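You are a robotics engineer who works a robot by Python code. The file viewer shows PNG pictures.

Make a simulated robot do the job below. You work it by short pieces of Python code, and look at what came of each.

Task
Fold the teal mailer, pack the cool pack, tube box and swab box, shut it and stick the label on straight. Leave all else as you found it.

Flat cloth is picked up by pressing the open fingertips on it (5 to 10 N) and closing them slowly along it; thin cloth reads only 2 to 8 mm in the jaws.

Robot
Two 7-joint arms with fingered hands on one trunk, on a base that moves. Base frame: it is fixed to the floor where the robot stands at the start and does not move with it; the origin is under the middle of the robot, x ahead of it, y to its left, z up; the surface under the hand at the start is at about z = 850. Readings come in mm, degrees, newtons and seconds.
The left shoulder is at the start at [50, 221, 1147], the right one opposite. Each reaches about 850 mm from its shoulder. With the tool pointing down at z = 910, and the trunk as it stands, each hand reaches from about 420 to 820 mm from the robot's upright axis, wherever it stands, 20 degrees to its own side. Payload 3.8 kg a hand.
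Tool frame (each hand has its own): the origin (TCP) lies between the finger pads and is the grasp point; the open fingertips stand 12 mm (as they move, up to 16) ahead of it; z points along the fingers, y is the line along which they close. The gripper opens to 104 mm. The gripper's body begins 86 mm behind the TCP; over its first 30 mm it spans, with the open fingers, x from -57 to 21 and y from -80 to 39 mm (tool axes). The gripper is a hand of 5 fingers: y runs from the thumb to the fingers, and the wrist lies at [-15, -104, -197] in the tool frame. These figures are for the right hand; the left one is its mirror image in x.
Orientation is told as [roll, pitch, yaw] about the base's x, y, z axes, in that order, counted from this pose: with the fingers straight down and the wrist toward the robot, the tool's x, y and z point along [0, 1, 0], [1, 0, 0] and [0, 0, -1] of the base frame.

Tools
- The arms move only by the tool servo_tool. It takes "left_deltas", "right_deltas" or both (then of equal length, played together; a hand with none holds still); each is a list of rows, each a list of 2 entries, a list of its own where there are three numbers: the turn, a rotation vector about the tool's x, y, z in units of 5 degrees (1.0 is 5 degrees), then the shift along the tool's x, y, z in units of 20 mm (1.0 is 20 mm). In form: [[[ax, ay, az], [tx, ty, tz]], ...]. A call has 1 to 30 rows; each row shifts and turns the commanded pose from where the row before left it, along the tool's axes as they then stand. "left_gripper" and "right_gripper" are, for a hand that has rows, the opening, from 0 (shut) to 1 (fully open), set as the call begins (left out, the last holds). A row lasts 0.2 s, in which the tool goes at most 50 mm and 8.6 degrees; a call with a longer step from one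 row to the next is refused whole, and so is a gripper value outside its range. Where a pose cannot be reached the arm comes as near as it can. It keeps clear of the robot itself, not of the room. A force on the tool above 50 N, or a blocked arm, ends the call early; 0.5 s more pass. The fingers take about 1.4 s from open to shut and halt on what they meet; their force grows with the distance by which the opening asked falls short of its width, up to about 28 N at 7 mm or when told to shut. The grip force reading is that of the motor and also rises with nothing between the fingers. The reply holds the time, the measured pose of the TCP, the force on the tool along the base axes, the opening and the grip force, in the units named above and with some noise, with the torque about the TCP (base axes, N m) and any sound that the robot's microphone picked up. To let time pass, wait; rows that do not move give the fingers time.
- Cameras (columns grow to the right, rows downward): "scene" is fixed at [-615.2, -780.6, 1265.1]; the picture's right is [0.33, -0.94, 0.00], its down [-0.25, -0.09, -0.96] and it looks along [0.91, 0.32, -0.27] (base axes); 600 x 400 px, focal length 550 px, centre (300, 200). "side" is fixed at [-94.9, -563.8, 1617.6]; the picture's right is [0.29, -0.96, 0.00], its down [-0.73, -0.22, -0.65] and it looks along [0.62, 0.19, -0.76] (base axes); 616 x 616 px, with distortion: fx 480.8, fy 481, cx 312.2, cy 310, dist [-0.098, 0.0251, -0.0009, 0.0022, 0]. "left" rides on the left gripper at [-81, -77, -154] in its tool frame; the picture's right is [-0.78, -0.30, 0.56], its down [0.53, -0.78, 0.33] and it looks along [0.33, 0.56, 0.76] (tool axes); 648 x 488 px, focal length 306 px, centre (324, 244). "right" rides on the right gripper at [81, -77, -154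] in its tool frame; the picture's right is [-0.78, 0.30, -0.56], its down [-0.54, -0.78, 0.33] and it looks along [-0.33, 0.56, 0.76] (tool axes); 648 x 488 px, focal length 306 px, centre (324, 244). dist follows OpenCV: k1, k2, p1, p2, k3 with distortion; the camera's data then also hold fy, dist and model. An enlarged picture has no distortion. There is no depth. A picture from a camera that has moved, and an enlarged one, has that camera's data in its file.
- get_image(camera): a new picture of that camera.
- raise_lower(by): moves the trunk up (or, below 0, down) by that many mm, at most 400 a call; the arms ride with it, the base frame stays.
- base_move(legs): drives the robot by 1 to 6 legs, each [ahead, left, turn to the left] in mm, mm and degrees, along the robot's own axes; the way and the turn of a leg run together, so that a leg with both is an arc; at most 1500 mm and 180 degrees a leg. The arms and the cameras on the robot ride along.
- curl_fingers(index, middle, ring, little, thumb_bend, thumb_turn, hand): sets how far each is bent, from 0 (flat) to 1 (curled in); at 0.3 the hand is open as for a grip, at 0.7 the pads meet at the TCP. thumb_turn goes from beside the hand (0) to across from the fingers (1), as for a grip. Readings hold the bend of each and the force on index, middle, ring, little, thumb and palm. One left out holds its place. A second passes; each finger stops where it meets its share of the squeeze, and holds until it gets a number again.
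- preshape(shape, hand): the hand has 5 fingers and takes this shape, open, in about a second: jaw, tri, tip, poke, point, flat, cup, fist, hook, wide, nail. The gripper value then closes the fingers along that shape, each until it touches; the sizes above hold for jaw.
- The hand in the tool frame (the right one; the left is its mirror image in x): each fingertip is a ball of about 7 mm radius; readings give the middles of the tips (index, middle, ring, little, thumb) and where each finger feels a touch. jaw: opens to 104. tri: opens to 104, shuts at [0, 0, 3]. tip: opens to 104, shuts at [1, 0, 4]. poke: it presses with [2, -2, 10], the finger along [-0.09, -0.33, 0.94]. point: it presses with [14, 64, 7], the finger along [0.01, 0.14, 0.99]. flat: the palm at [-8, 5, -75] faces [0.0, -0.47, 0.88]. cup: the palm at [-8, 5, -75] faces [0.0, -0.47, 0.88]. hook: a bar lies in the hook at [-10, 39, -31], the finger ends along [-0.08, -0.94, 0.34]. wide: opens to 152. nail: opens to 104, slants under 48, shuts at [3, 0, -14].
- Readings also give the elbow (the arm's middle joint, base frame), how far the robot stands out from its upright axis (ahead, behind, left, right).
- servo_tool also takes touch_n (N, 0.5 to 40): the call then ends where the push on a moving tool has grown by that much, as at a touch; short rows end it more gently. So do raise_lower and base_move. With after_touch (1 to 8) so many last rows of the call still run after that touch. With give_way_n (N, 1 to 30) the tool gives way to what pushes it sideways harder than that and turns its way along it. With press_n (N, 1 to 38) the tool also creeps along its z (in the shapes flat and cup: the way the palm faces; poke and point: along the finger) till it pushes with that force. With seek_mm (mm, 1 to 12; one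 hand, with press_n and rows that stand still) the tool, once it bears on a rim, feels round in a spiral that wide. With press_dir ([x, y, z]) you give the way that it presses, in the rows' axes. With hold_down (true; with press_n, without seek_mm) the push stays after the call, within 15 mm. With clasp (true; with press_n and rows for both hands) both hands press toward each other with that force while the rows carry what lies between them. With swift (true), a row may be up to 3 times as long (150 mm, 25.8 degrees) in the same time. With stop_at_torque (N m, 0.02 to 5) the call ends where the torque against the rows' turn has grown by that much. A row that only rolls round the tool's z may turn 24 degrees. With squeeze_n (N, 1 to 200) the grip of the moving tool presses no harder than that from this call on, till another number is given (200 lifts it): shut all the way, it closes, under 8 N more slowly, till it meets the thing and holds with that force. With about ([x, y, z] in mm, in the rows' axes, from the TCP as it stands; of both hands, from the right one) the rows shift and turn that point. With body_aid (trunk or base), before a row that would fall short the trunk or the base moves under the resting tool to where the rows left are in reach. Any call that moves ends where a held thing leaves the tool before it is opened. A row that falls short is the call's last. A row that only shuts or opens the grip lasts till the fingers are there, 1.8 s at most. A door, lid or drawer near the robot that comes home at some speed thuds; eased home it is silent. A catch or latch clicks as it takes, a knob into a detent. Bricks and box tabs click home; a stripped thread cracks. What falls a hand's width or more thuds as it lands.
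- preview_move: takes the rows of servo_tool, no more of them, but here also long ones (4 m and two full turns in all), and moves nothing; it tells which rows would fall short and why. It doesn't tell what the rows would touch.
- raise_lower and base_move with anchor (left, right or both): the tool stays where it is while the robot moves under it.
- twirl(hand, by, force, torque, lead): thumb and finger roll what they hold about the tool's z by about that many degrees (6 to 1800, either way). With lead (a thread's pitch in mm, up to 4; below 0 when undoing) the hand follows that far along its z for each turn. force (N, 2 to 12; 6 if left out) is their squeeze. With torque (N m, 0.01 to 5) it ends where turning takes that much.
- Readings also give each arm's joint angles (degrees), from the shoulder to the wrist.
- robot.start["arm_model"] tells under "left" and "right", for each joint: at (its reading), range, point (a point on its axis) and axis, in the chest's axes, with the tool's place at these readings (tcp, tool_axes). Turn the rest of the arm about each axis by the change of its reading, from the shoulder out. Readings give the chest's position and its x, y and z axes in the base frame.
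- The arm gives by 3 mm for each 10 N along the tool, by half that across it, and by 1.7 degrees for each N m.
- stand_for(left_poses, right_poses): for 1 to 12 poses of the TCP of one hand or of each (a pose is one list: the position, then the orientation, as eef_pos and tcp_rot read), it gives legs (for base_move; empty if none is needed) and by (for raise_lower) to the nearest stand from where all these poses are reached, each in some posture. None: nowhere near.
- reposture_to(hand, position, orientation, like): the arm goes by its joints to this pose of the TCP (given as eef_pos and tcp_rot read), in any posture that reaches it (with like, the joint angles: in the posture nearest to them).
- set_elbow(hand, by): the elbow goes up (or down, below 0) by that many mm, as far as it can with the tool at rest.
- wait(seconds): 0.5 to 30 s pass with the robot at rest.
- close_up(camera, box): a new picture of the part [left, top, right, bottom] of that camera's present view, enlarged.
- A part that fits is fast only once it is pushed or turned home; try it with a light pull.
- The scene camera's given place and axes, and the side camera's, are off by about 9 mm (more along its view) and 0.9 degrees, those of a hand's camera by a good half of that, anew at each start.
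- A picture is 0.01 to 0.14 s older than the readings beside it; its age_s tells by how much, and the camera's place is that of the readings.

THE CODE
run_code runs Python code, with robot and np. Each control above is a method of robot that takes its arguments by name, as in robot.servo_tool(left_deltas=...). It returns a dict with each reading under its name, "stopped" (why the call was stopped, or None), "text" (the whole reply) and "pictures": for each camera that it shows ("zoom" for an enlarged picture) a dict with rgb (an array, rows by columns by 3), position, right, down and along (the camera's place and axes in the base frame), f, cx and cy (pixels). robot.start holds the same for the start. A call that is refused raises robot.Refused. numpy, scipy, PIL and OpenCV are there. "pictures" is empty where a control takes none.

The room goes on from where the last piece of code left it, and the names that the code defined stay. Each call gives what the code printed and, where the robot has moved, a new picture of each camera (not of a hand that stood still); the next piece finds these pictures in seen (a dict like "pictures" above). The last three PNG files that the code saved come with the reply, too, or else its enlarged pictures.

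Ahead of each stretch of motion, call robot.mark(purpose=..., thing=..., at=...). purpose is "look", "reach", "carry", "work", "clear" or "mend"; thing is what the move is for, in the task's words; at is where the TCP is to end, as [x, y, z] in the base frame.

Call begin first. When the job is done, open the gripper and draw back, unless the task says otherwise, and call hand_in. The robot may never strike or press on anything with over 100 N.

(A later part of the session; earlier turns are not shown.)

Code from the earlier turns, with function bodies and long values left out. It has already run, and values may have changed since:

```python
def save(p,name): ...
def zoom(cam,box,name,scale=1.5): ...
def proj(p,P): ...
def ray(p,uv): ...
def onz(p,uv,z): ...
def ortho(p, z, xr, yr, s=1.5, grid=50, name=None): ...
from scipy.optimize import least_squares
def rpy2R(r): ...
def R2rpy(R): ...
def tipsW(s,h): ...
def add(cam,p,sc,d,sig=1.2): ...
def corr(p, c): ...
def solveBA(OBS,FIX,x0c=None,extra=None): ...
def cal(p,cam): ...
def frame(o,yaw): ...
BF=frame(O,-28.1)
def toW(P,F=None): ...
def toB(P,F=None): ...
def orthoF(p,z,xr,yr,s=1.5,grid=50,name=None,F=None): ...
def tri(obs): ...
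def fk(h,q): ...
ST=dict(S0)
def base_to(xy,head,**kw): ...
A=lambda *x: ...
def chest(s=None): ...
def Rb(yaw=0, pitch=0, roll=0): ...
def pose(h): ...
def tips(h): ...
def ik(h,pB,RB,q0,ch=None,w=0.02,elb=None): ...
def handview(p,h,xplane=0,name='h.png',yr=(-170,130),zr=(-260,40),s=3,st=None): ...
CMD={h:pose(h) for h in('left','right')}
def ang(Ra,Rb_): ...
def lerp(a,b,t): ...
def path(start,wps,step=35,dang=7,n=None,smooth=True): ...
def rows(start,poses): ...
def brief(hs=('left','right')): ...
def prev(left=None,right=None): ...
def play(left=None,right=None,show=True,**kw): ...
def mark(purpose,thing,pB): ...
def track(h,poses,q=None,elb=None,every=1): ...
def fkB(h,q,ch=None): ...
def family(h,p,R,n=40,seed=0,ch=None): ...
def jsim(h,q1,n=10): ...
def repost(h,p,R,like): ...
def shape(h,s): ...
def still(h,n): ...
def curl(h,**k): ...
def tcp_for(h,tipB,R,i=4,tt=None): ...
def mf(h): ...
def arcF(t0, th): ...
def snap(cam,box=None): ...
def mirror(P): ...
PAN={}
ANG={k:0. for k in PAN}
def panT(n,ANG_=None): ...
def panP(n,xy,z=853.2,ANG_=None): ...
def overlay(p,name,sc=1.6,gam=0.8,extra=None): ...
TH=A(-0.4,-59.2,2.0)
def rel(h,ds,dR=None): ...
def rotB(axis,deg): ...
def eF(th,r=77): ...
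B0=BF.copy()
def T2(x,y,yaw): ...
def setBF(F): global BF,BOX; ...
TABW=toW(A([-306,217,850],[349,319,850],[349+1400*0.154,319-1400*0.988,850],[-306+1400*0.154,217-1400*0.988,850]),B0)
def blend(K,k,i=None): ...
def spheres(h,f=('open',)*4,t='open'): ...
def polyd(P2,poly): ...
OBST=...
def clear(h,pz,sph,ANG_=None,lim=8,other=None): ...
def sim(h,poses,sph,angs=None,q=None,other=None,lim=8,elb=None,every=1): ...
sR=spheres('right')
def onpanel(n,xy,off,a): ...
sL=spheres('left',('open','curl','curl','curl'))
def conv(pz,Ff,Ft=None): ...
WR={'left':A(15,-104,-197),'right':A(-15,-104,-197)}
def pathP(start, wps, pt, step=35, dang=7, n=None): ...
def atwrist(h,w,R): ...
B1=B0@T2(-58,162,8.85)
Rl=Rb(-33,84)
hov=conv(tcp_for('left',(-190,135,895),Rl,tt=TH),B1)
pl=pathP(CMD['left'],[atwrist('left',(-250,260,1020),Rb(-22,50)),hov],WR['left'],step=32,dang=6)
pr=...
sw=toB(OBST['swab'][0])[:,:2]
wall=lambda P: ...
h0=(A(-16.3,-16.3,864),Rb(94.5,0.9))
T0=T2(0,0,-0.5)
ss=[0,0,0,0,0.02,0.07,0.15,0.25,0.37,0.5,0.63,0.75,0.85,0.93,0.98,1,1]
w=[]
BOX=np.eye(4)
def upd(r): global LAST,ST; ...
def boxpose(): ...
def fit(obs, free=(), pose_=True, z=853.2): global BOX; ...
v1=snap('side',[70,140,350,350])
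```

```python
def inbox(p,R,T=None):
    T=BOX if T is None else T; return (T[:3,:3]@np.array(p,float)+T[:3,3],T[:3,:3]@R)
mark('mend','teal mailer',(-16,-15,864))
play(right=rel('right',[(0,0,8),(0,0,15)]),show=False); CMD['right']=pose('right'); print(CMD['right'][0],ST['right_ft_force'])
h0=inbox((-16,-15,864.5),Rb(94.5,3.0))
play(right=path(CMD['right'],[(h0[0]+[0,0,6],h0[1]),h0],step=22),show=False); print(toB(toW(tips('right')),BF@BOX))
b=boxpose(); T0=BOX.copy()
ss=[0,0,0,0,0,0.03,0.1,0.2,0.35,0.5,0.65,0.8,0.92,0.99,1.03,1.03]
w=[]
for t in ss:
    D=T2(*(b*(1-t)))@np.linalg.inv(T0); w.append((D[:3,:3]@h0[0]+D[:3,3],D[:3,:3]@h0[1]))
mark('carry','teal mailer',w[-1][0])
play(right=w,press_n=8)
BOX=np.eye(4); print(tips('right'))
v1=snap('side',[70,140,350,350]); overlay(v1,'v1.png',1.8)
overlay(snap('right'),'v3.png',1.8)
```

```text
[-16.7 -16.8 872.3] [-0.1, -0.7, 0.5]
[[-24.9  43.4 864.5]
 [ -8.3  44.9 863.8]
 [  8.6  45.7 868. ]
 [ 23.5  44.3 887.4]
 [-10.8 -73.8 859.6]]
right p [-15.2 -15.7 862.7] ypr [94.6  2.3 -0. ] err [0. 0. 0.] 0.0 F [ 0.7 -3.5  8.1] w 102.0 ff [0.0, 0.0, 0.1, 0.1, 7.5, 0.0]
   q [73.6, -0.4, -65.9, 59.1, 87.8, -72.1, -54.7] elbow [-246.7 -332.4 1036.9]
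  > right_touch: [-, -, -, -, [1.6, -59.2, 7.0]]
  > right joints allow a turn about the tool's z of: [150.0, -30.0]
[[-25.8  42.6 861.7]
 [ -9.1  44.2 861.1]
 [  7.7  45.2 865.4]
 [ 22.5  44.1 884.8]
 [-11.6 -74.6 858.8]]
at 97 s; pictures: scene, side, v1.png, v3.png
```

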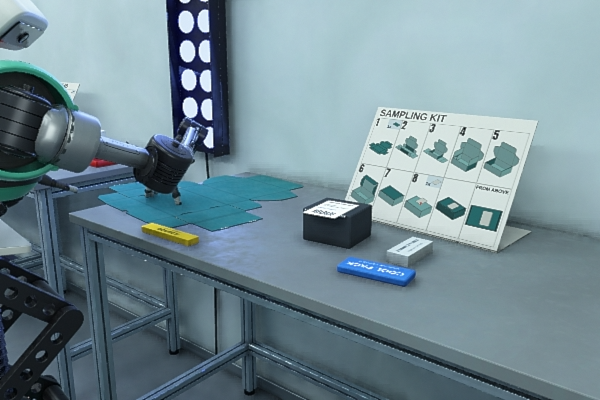

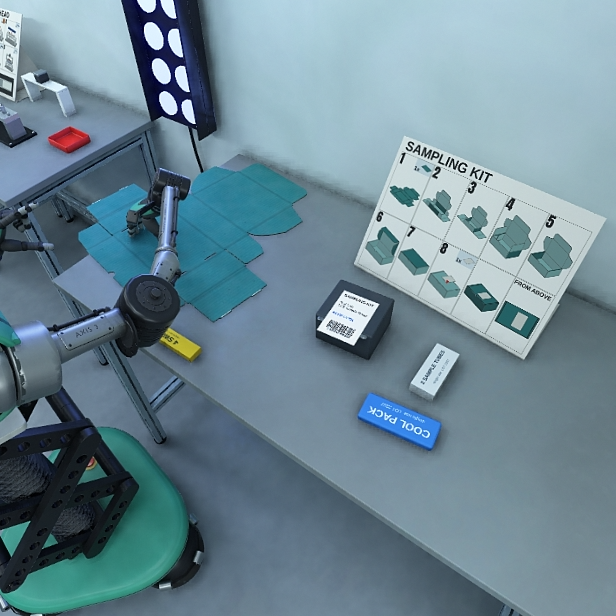

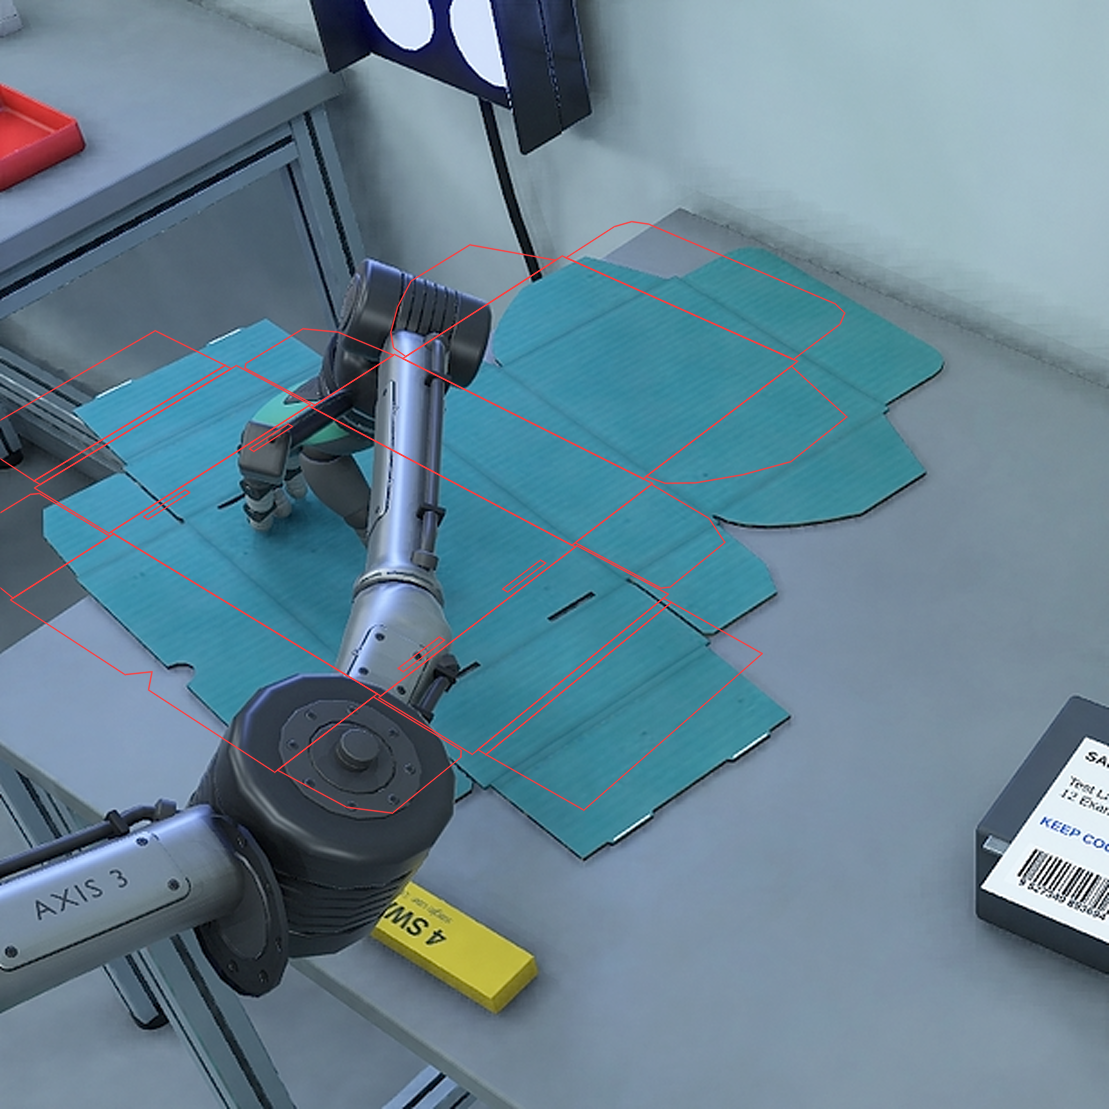

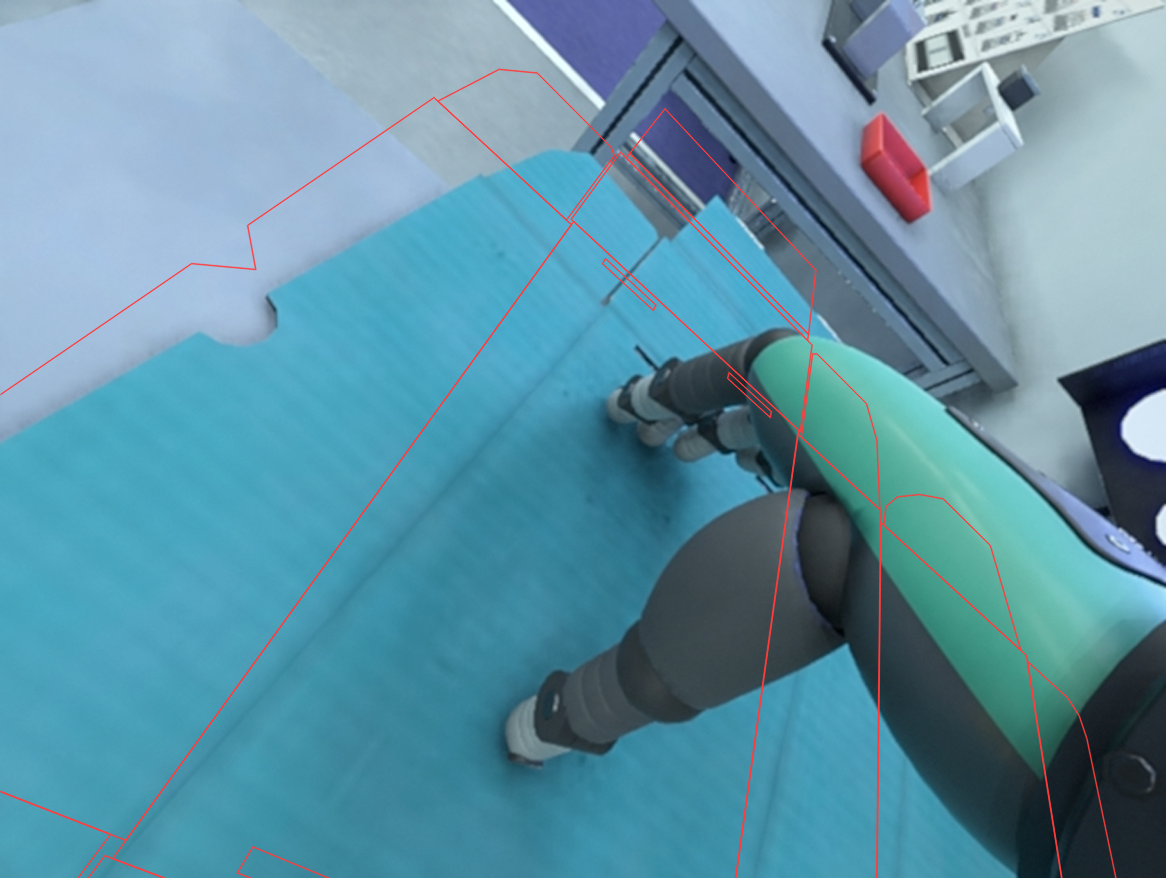

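```python
BOX=T2(20,-45,-9)
fit([(v1,1.8,{('iR',-77,-286):(584,857),('iR',77,-286):(790,716),('dR',289,-183):(926,473),('F',-159,11):(167,664),('lid',319,115):(689,276),('base',60,-119.7):(592,594),('base',26.6,-119.7):(550,619),('iL',77,286):(265,318),('iL',-77,286):(74,416)})])
B2=BF@BOX; setBF(B2); BOX=np.eye(4)
TE=toB(TABW)[:2]; edge=lambda x: TE[0,1]+(x-TE[0,0])*(TE[1,1]-TE[0,1])/(TE[1,0]-TE[0,0])
print('table edge y at x',[(x,round(edge(x))) for x in(-159,-82,0,82,158,200,240,290)], 'corner',TE[0],'shoulderL',fkB('left',ST['left_joint angles'])[2][1],'heading',np.degrees(np.arctan2(BF[1,0],BF[0,0]))+28.2)
print(tips('right')); print(toB(OBST['swab'][0]),toB(OBST['lamp'][0]))
overlay(v1,'v1.png',1.8); overlay(snap('right'),'v3.png',1.8); overlay(snap('left'),'v2.png',1.8)
```

```text
box [ 16.  -39.7  -8.9] {} res px [ -3.   3.   3.  -1.   3.  -0.   1.   2. -11.   1.   2.  -0.   1.   1.   5.  -1.  -1.  -7.]
table edge y at x [(-159, 109), (-82, 121), (0, 134), (82, 147), (158, 159), (200, 165), (240, 171), (290, 179)] corner [-270.    91.4  850. ] shoulderL [-484.1   85.  1147. ] heading 0.03793702102386831
[[-54.   74.8 861.7]
 [-37.8  79.  861.1]
 [-21.3  82.6 865.4]
 [ -6.6  83.8 884.8]
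 [-21.9 -38.8 858.8]]
[[-198.7 -178.5    0. ]
 [-167.7 -172.5    0. ]
 [-137.5 -329.4    0. ]
 [-168.5 -336.5    0. ]] [[297.8 273.    0. ]
 [356.8 255.1   0. ]
 [335.6 495.1   0. ]
 [270.6 495.    0. ]]
at 100 s; pictures: v1.png, v3.png, v2.png
```

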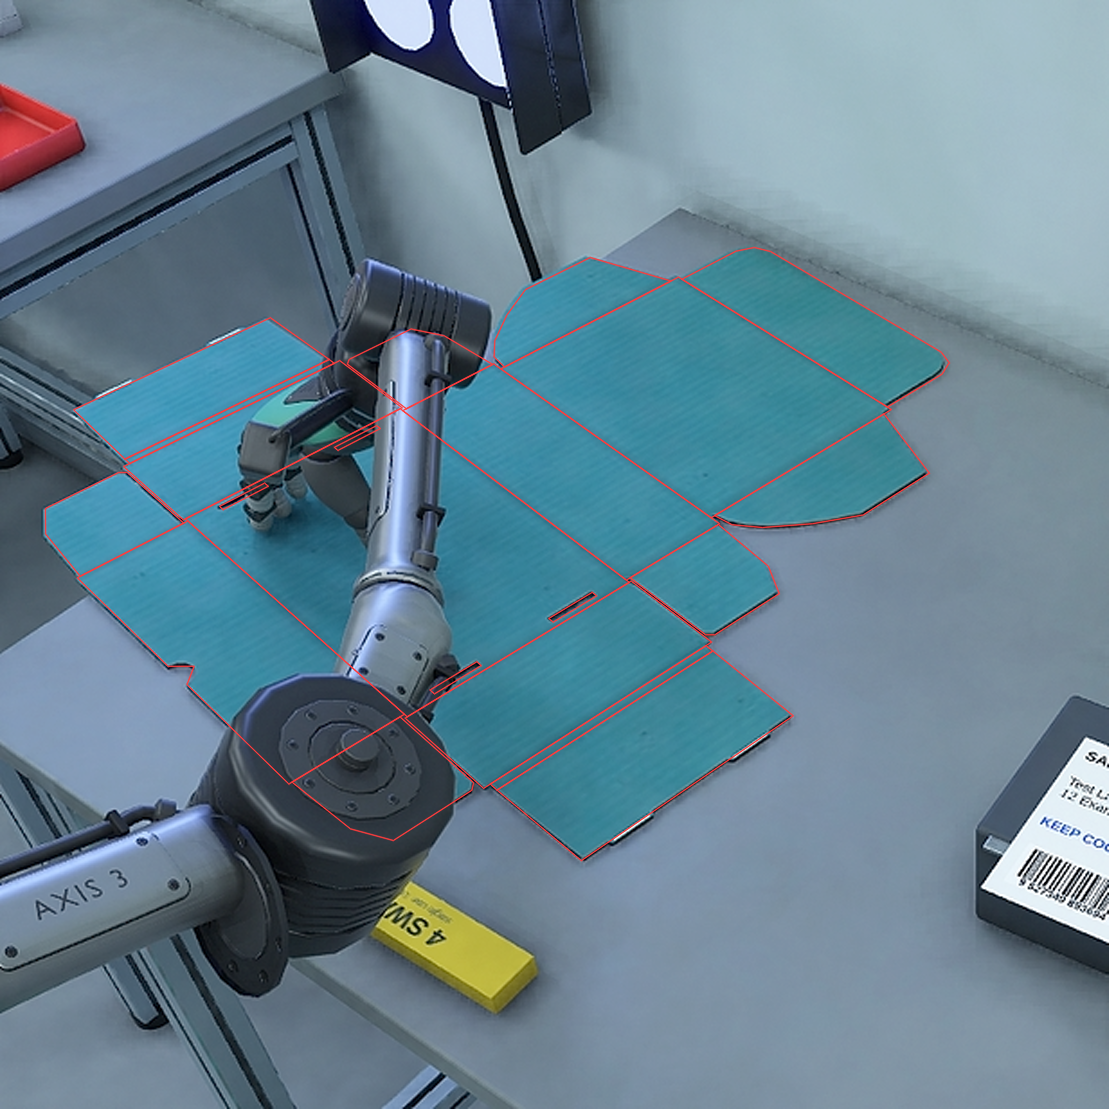

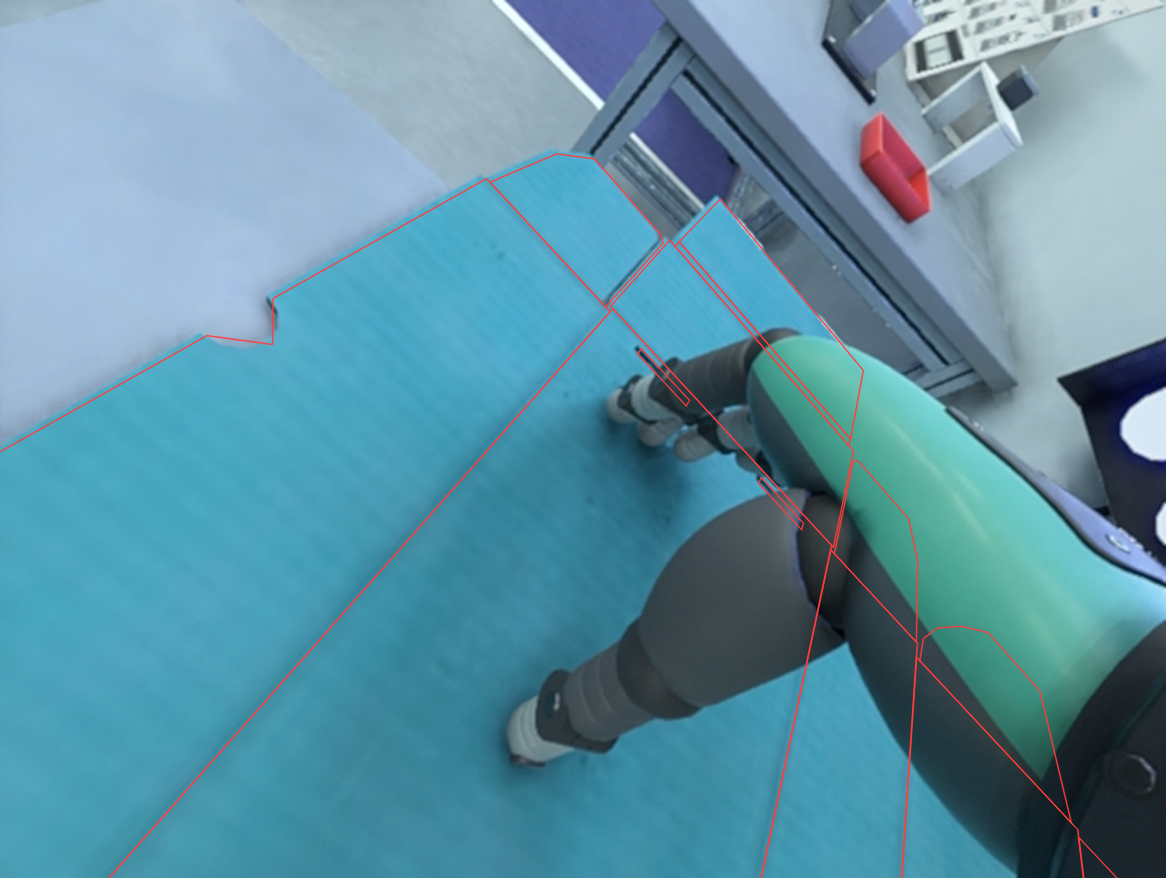

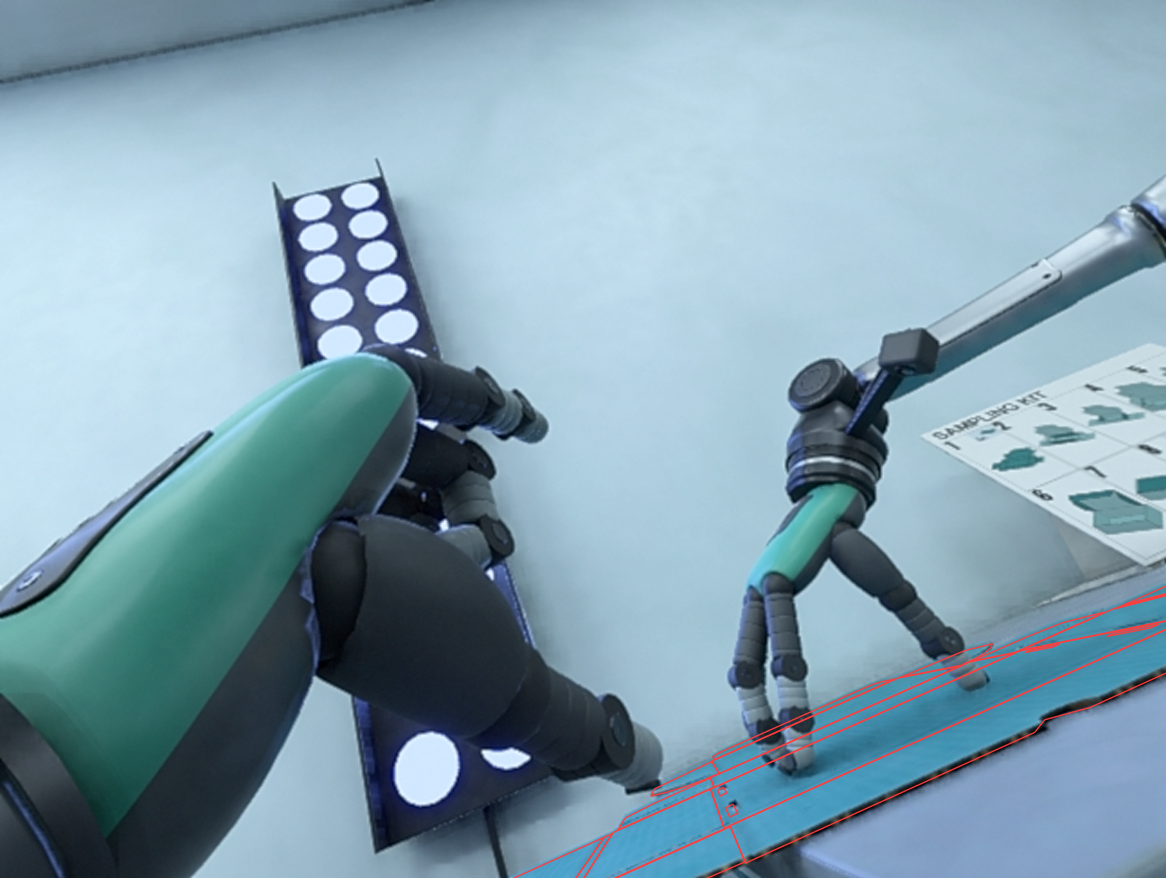

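```python
def sync(h):
    CMD[h]=pose(h)
def aimfix(h,k=0.7):
    p,R=pose(h); F=np.array(ST[h+'_ft_force'])@BF[:3,:3]; CMD[h]=(p-A(0.2*F[0],0.2*F[1],k*F[2]),R)
aimfix('right'); sync('left')
holdA=(A(-8,5,864),Rb(92,0.5))
Rl=Rb(-30,86)
pre=tcp_for('left',(-178,140,835),Rl,tt=TH); und=tcp_for('left',(-143,123,835),Rl,tt=TH)
pl=path(CMD['left'],[tcp_for('left',(-190,148,860),Rl,tt=TH),pre,und],step=14)
pr=path(CMD['right'],[(CMD['right'][0]+[0,0,13],CMD['right'][1]),(holdA[0]+[0,0,6],holdA[1]),(holdA[0]+[0,0,1],holdA[1])],step=8,n=len(pl))
sim('left',pl,sL,every=2,other=(sR,holdA))
mark('reach','teal mailer front wall',und[0])
print(prev(pl,pr).split('\n')[0])
```

```text
0 [-216.  140.  946.] q [-47  13  25 126  -9  57  44] e0 el [-699  166  964] 
2 [-197.  145.  928.] q [-41  17  23 118  -9  60  45] e0 el [-673  184  945] 
4 [-182.  143.  907.] q [-36  19  20 112 -10  62  45] e0 el [-652  190  931] 
6 [-165.  134.  894.] q [-32  19  17 109 -11  61  44] e0 el [-637  188  919] 
8 [-141.  122.  894.] q [-27  19  14 108 -12  58  43] e0 el [-619  188  907] t1~F-:4 t2~F-:4 t1~eFL-:0 t2~eFL-:1 t2~table:4
every row is in reach
at 100 s; pictures: scene, side
```

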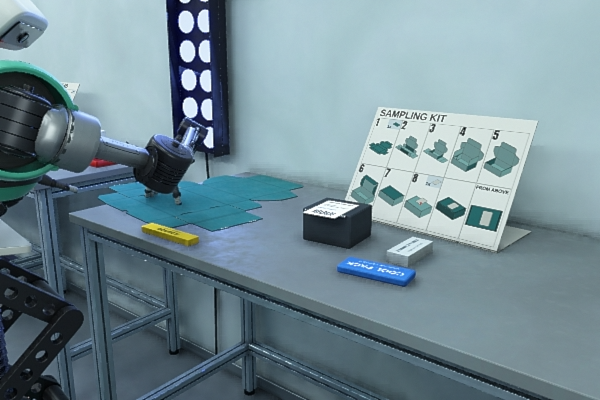

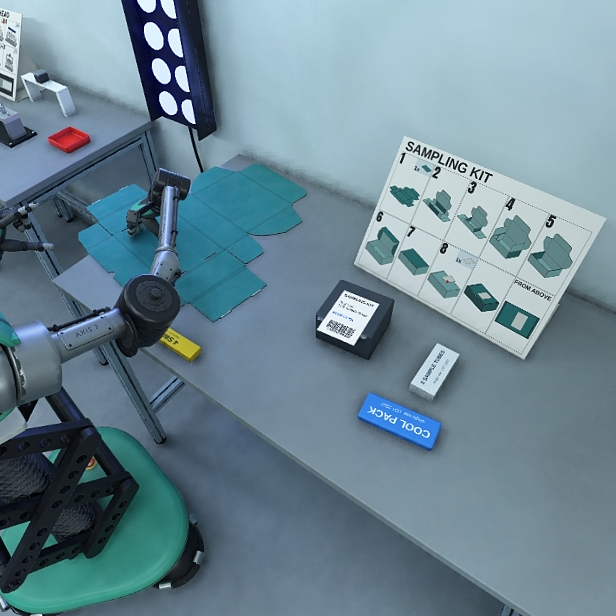

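```python
pre=tcp_for('left',(-178,141,831),Rl,tt=TH); und=tcp_for('left',(-143,124,831),Rl,tt=TH)
pl=path(CMD['left'],[tcp_for('left',(-190,148,860),Rl,tt=TH),pre,und],step=14)
pr=path(CMD['right'],[(CMD['right'][0]+[0,0,13],CMD['right'][1]),(holdA[0]+[0,0,6],holdA[1]),(holdA[0]+[0,0,1],holdA[1])],step=8,n=len(pl))
play(pl,pr)
mark('work','teal mailer',holdA[0])
play(right=still('right',6),press_n=22,hold_down=True); print(tips('right'))
def fold_F(ths):
    w=[]
    for th in ths:
        off=np.interp(th,[0,25,45],[15,11,8.9]); y=np.interp(th,[0,18,45],[124,123,108])
        w.append(tcp_for('left',onpanel('F',(-143,y),off,{'F':th}),Rl,tt=TH))
    return w
w=fold_F([0,6,13,21,30]); mark('work','teal mailer front wall',fold_F([115])[0][0])
play(left=w+[w[-1]]*2); print(tips('left')[4],mf('left'),mf('right'))
ANG['F']=30
overlay(snap('scene',[80,150,240,260]),'v2.png',2); overlay(snap('right'),'v3.png',1.6)
```

```text
left p [-140.   124.8  888.9] ypr [-24.4  86.   -5.6] err [ 0.9  1.5 -1.3] 0.4 F [-0.1 -0.5  0.3] w 91.5 ff [0.0, 0.1, 0.0, 0.0, 0.0, 0.0]
   q [-27.4, 19.5, 14.0, 107.1, -11.0, 58.9, 42.8] elbow [-620.1  191.4  907.7]
right p [ -8.6   4.3 866.3] ypr [92.   1.4  0.3] err [-0.6 -0.7  1.3] 0.9 F [-0.2  0.4  0.3] w 102.4 ff [0.1, 0.0, 0.1, 0.1, 0.0, 0.0]
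   q [73.8, 2.5, -65.5, 61.7, 83.3, -68.3, -43.8] elbow [-214.8 -343.9 1039. ]
  > left joints allow a turn about the tool's z of: [180.0, -110.0]
  > right joints allow a turn about the tool's z of: [140.0, -30.0]
right p [ -9.6   6.4 861.5] ypr [91.9  2.3 -0.3] err [0. 0. 0.] 0.0 F [ 1.4 -2.9 20.8] w 99.3 ff [0.0, 11.8, 0.0, 0.0, 9.5, 0.0]
   q [72.8, 2.5, -65.3, 61.4, 82.9, -67.0, -44.7] elbow [-217.1 -344.5 1032.3]
  > left_mean force: [-0.03, 0.23, -0.12]
  > right_mean force: [-0.12, -1.56, 14.28]
  > right_touch: [-, [-9.3, 61.1, 11.1], -, -, [1.2, -60.4, 6.0]]
  > right joints allow a turn about the tool's z of: [140.0, -30.0]
[[-17.3  65.2 860.4]
 [ -0.6  66.4 861.3]
 [ 16.2  66.1 864.3]
 [ 30.8  64.3 883.8]
 [ -7.4 -54.1 858.3]]
left p [-138.3  118.9  931.9] ypr [-28.6  85.7  -1.1] err [-0.3  3.3 -0.4] 0.4 F [-0.5  3.8 -6.2] w 96.6 ff [0.1, 0.1, 0.0, 0.0, 5.9, 0.0]
   q [-29.7, 20.7, 15.9, 115.4, -10.4, 52.4, 44.7] elbow [-626.3  195.   915.7]
  > left_mean force: [0.65, 3.69, -5.08]
  > left_touch: [-, -, -, -, [1.9, -54.8, -1.4]]
  > right_mean force: [-1.18, -3.55, 20.21]
  > right_touch: [-, [-8.5, 59.9, 12.2], -, -, [0.5, -61.5, 4.4]]
  > left joints allow a turn about the tool's z of: [160.0, -90.0]
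[-140.4  122.5  870.3] [-1.2  3.6 -5.1] [ 0.6 -3.7 20.2]
at 110 s; pictures: scene, right, left, side, v2.png, v3.png
```

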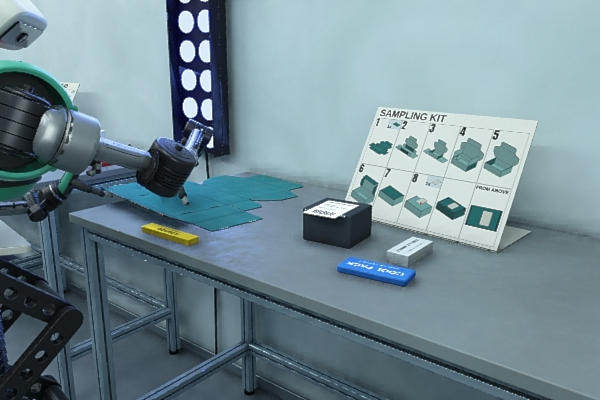

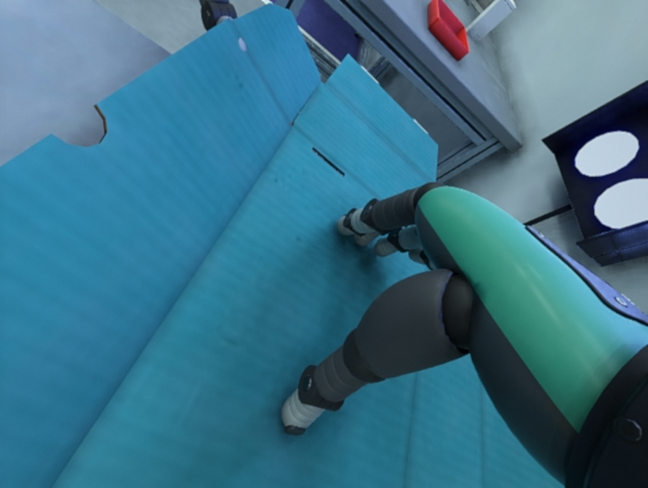

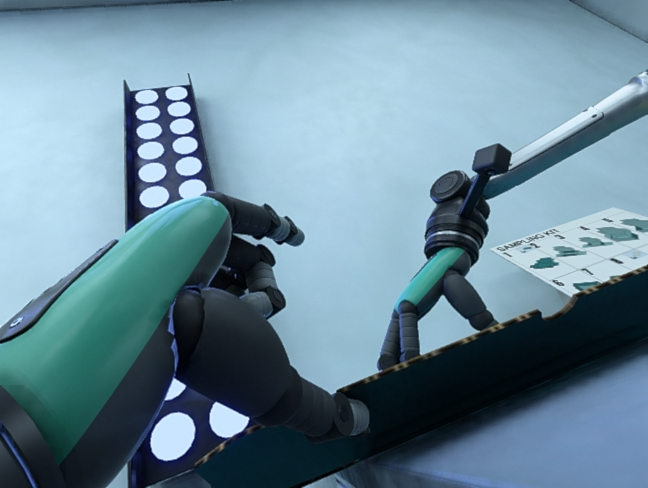

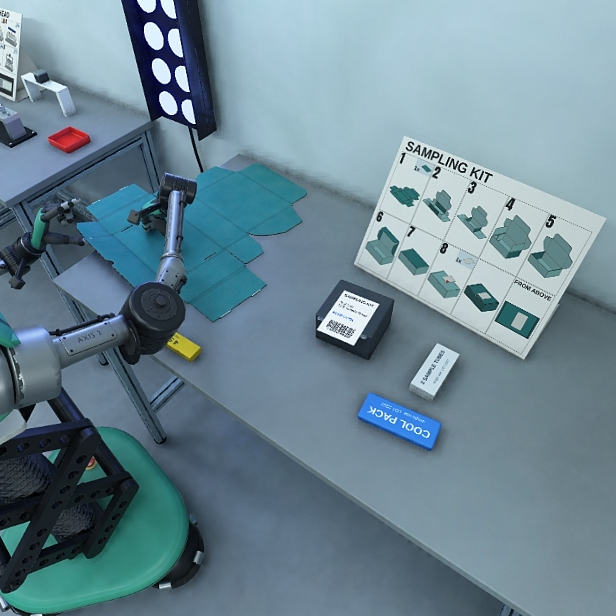

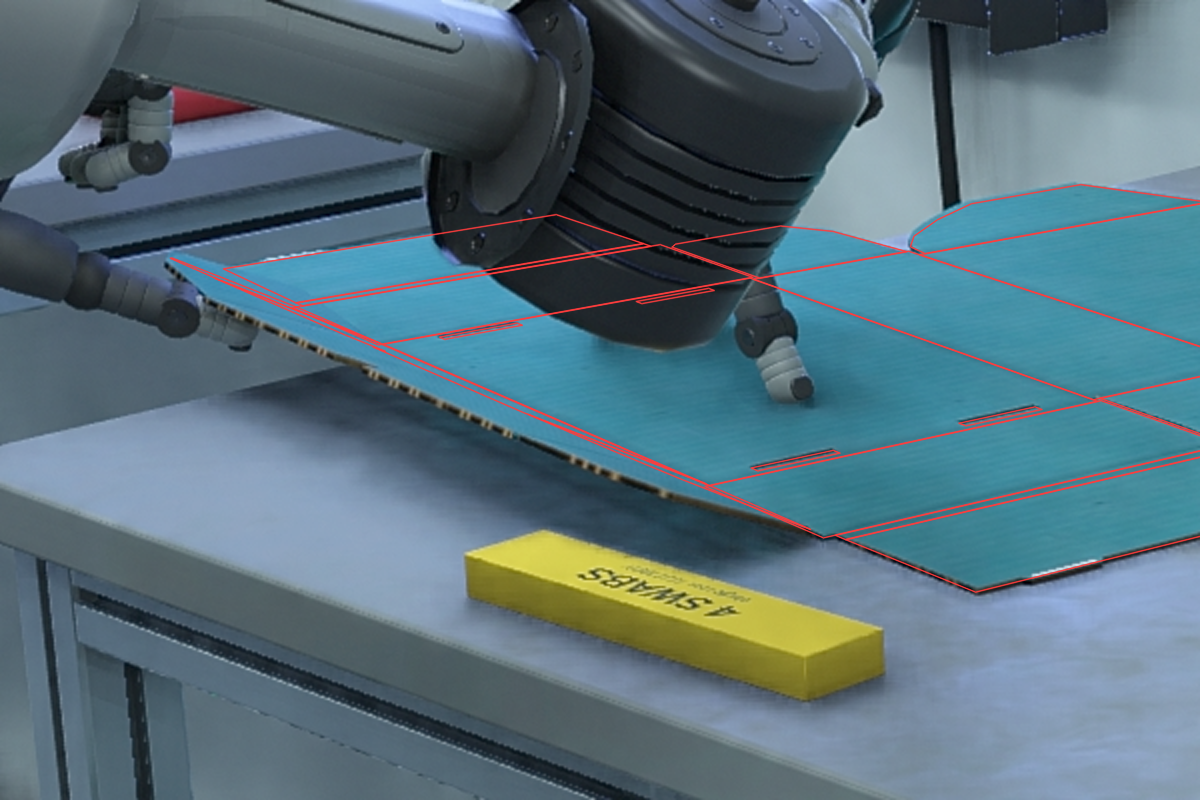

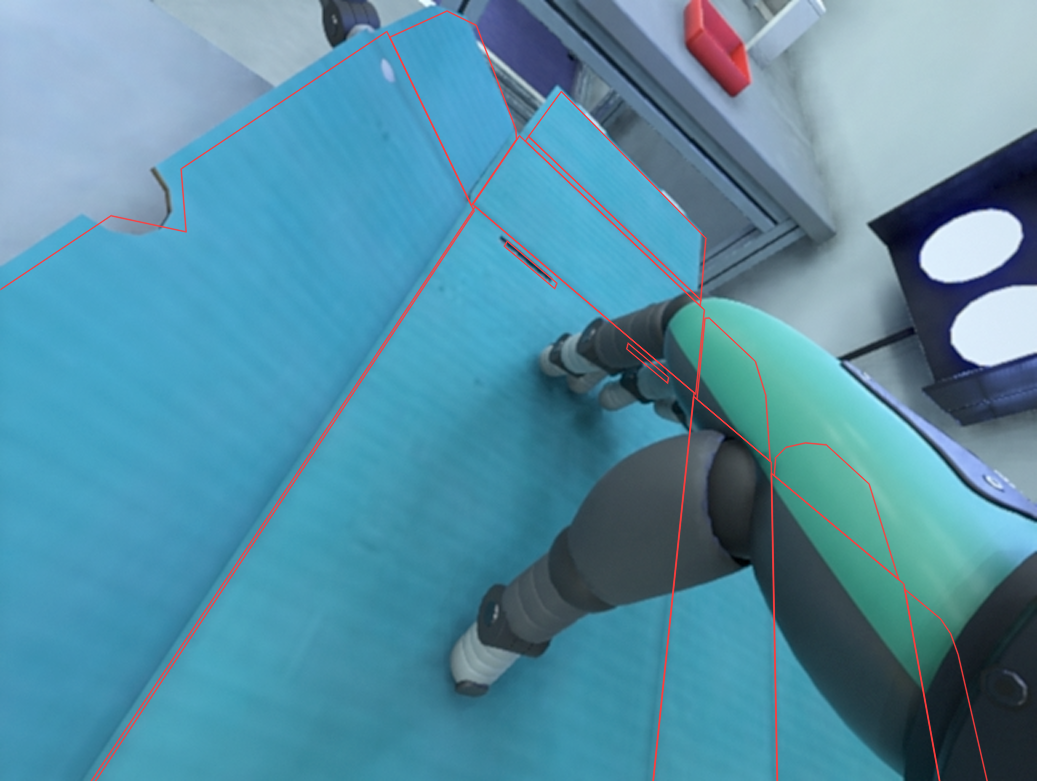

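```python
def fold_F(ths):
    return [tcp_for('left',onpanel('F',(-144,np.interp(th,[30,90],[116,111])),np.interp(th,[30,45],[10,6.5]),{'F':th}),Rl,tt=TH) for th in ths]
w=fold_F([38,48,59,70,81,92,102,110,115])
play(left=w+[w[-1]]*2); print(tips('left')[4],mf('left'),mf('right'))
ANG['F']=115
v1=snap('side',[70,170,270,350]); overlay(v1,'v1.png',1.6); v2=snap('scene',[80,150,240,260]); overlay(v2,'v2.png',2)
```

```text
left p [-60.6 112.  973.9] ypr [-26.2  85.9  -4. ] err [-0.9  1.7  4.1] 0.4 F [-4.4 -0.7  0.6] w 86.7 ff [0.1, 0.0, 0.0, 0.1, 4.9, 0.1]
   q [-15.1, 26.1, 11.0, 112.9, -10.1, 40.9, 47.9] elbow [-556.8  218.4  896.9]
  > left_mean force: [-3.34, 2.01, 0.4]
  > left_touch: [-, -, -, -, [4.2, -60.9, 8.2]]
  > right_mean force: [1.73, -0.81, 20.16]
  > right_touch: [-, [-8.5, 62.7, 10.7], -, -, [-1.2, -62.9, 5.3]]
  > left joints allow a turn about the tool's z of: [200.0, -80.0]
[-63.2 112.6 917.6] [-3.9  0.2  0.4] [ 1.9  0.1 20.2]
at 116 s; pictures: scene, left, side, v1.png, v2.png
```

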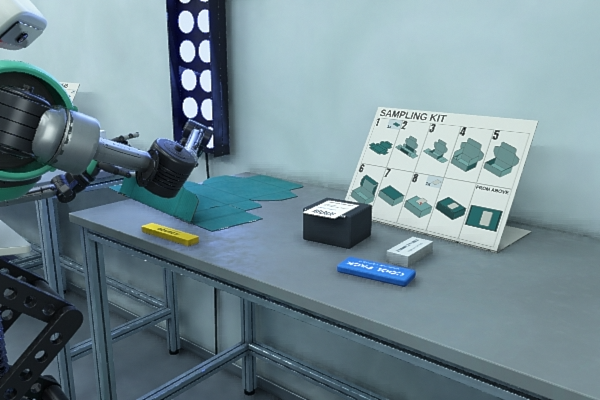

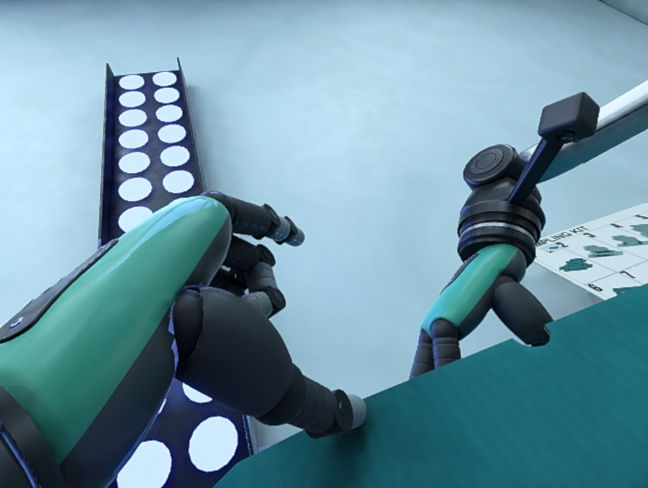

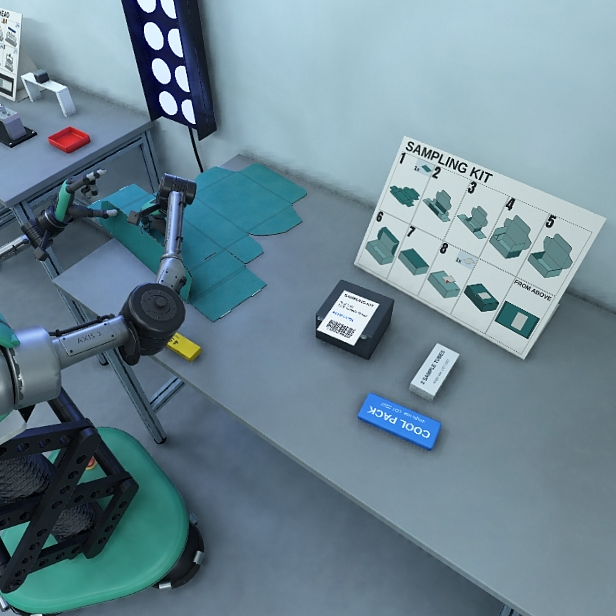

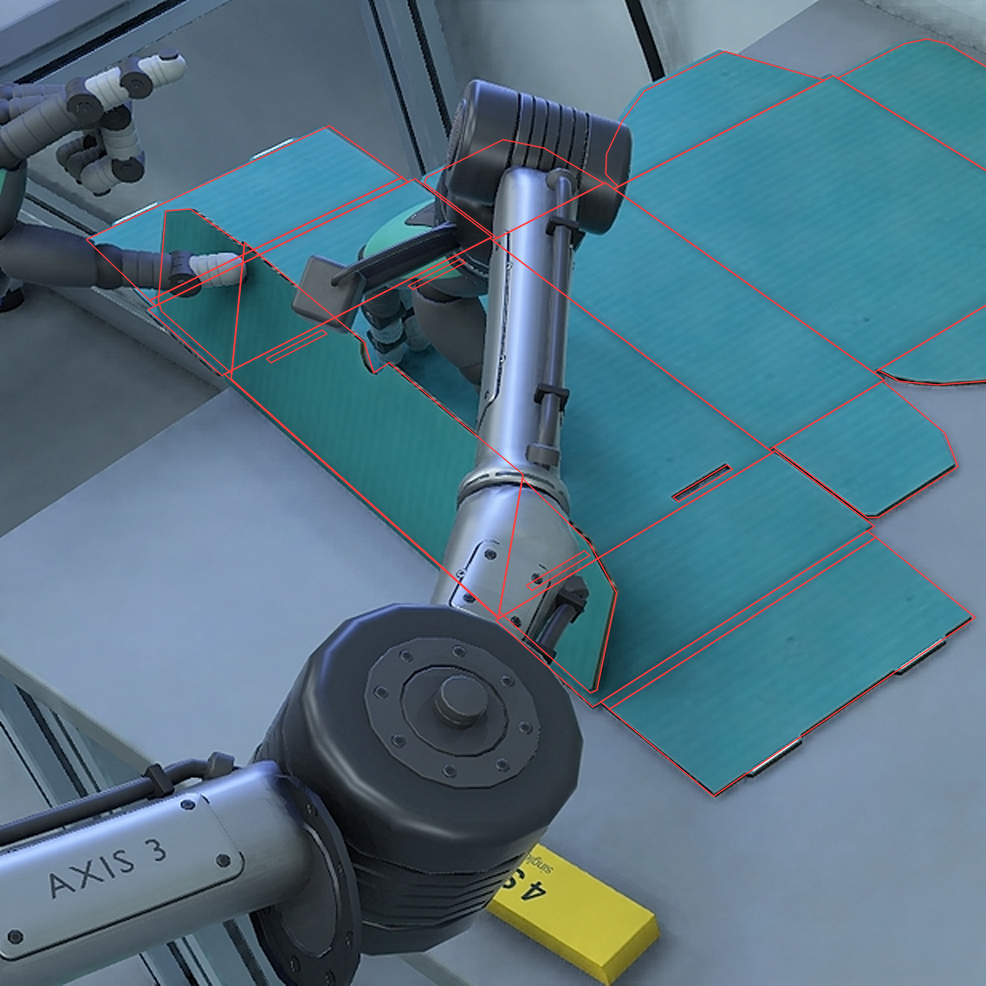

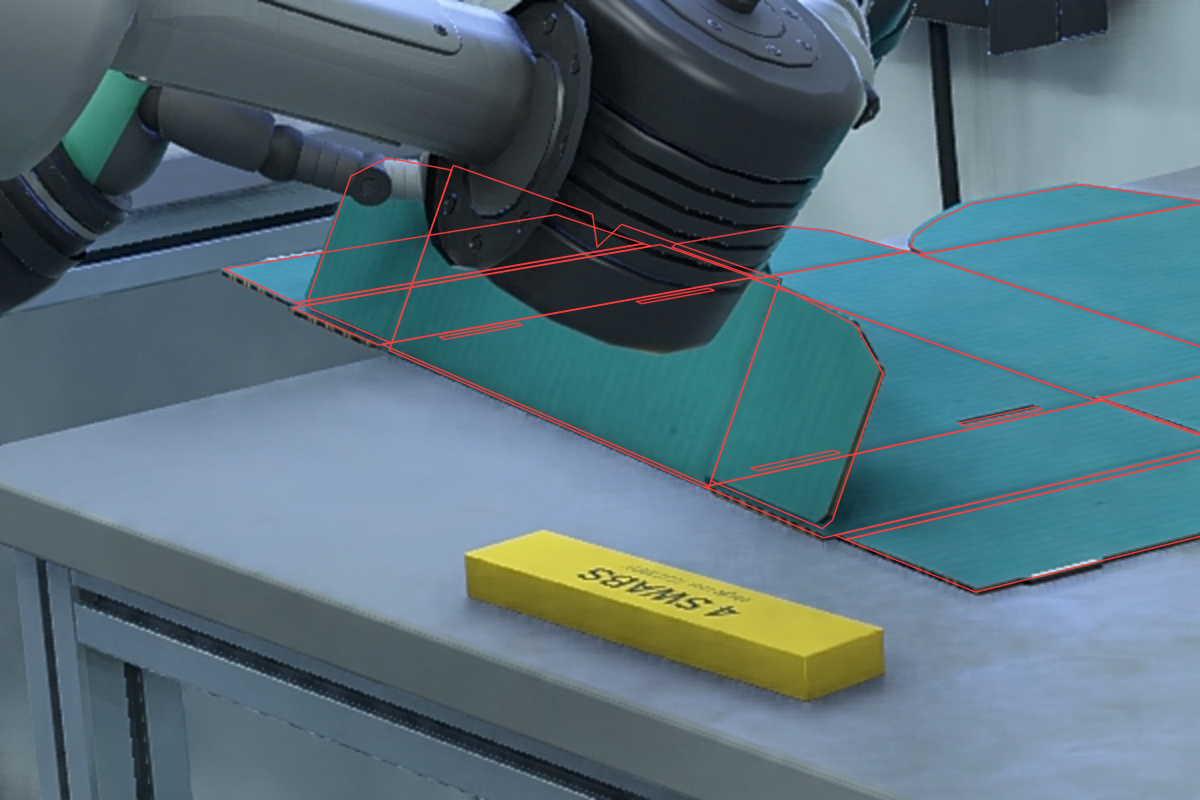

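```python
w=[tcp_for('left',P,Rl,tt=TH) for P in((-72,113,913),(-86,116,913),(-102,122,912),(-120,132,912))]
mark('clear','teal mailer front wall',w[-1][0])
play(left=w)
ANG['F']=90
v1=snap('side',[70,170,270,350]); overlay(v1,'v1.png',1.6); v2=snap('scene',[80,150,240,260]); overlay(v2,'v2.png',2)
```

```text
left p [-119.4  132.8  971.7] ypr [-28.   86.   -1.8] err [-1.5  1.5  0.5] 0.2 F [ 0.3  0.3 -0.1] w 91.1 ff [0.0, 0.0, 0.0, 0.1, 0.0, 0.1]
   q [-27.6, 24.0, 19.2, 118.8, -9.1, 46.8, 49.3] elbow [-613.7  213.7  920.1]
  > right_touch: [-, [-8.6, 61.9, 11.0], -, -, [-0.7, -65.1, 3.7]]
  > left joints allow a turn about the tool's z of: [170.0, -70.0]
at 118 s; pictures: scene, left, side, v1.png, v2.png
```

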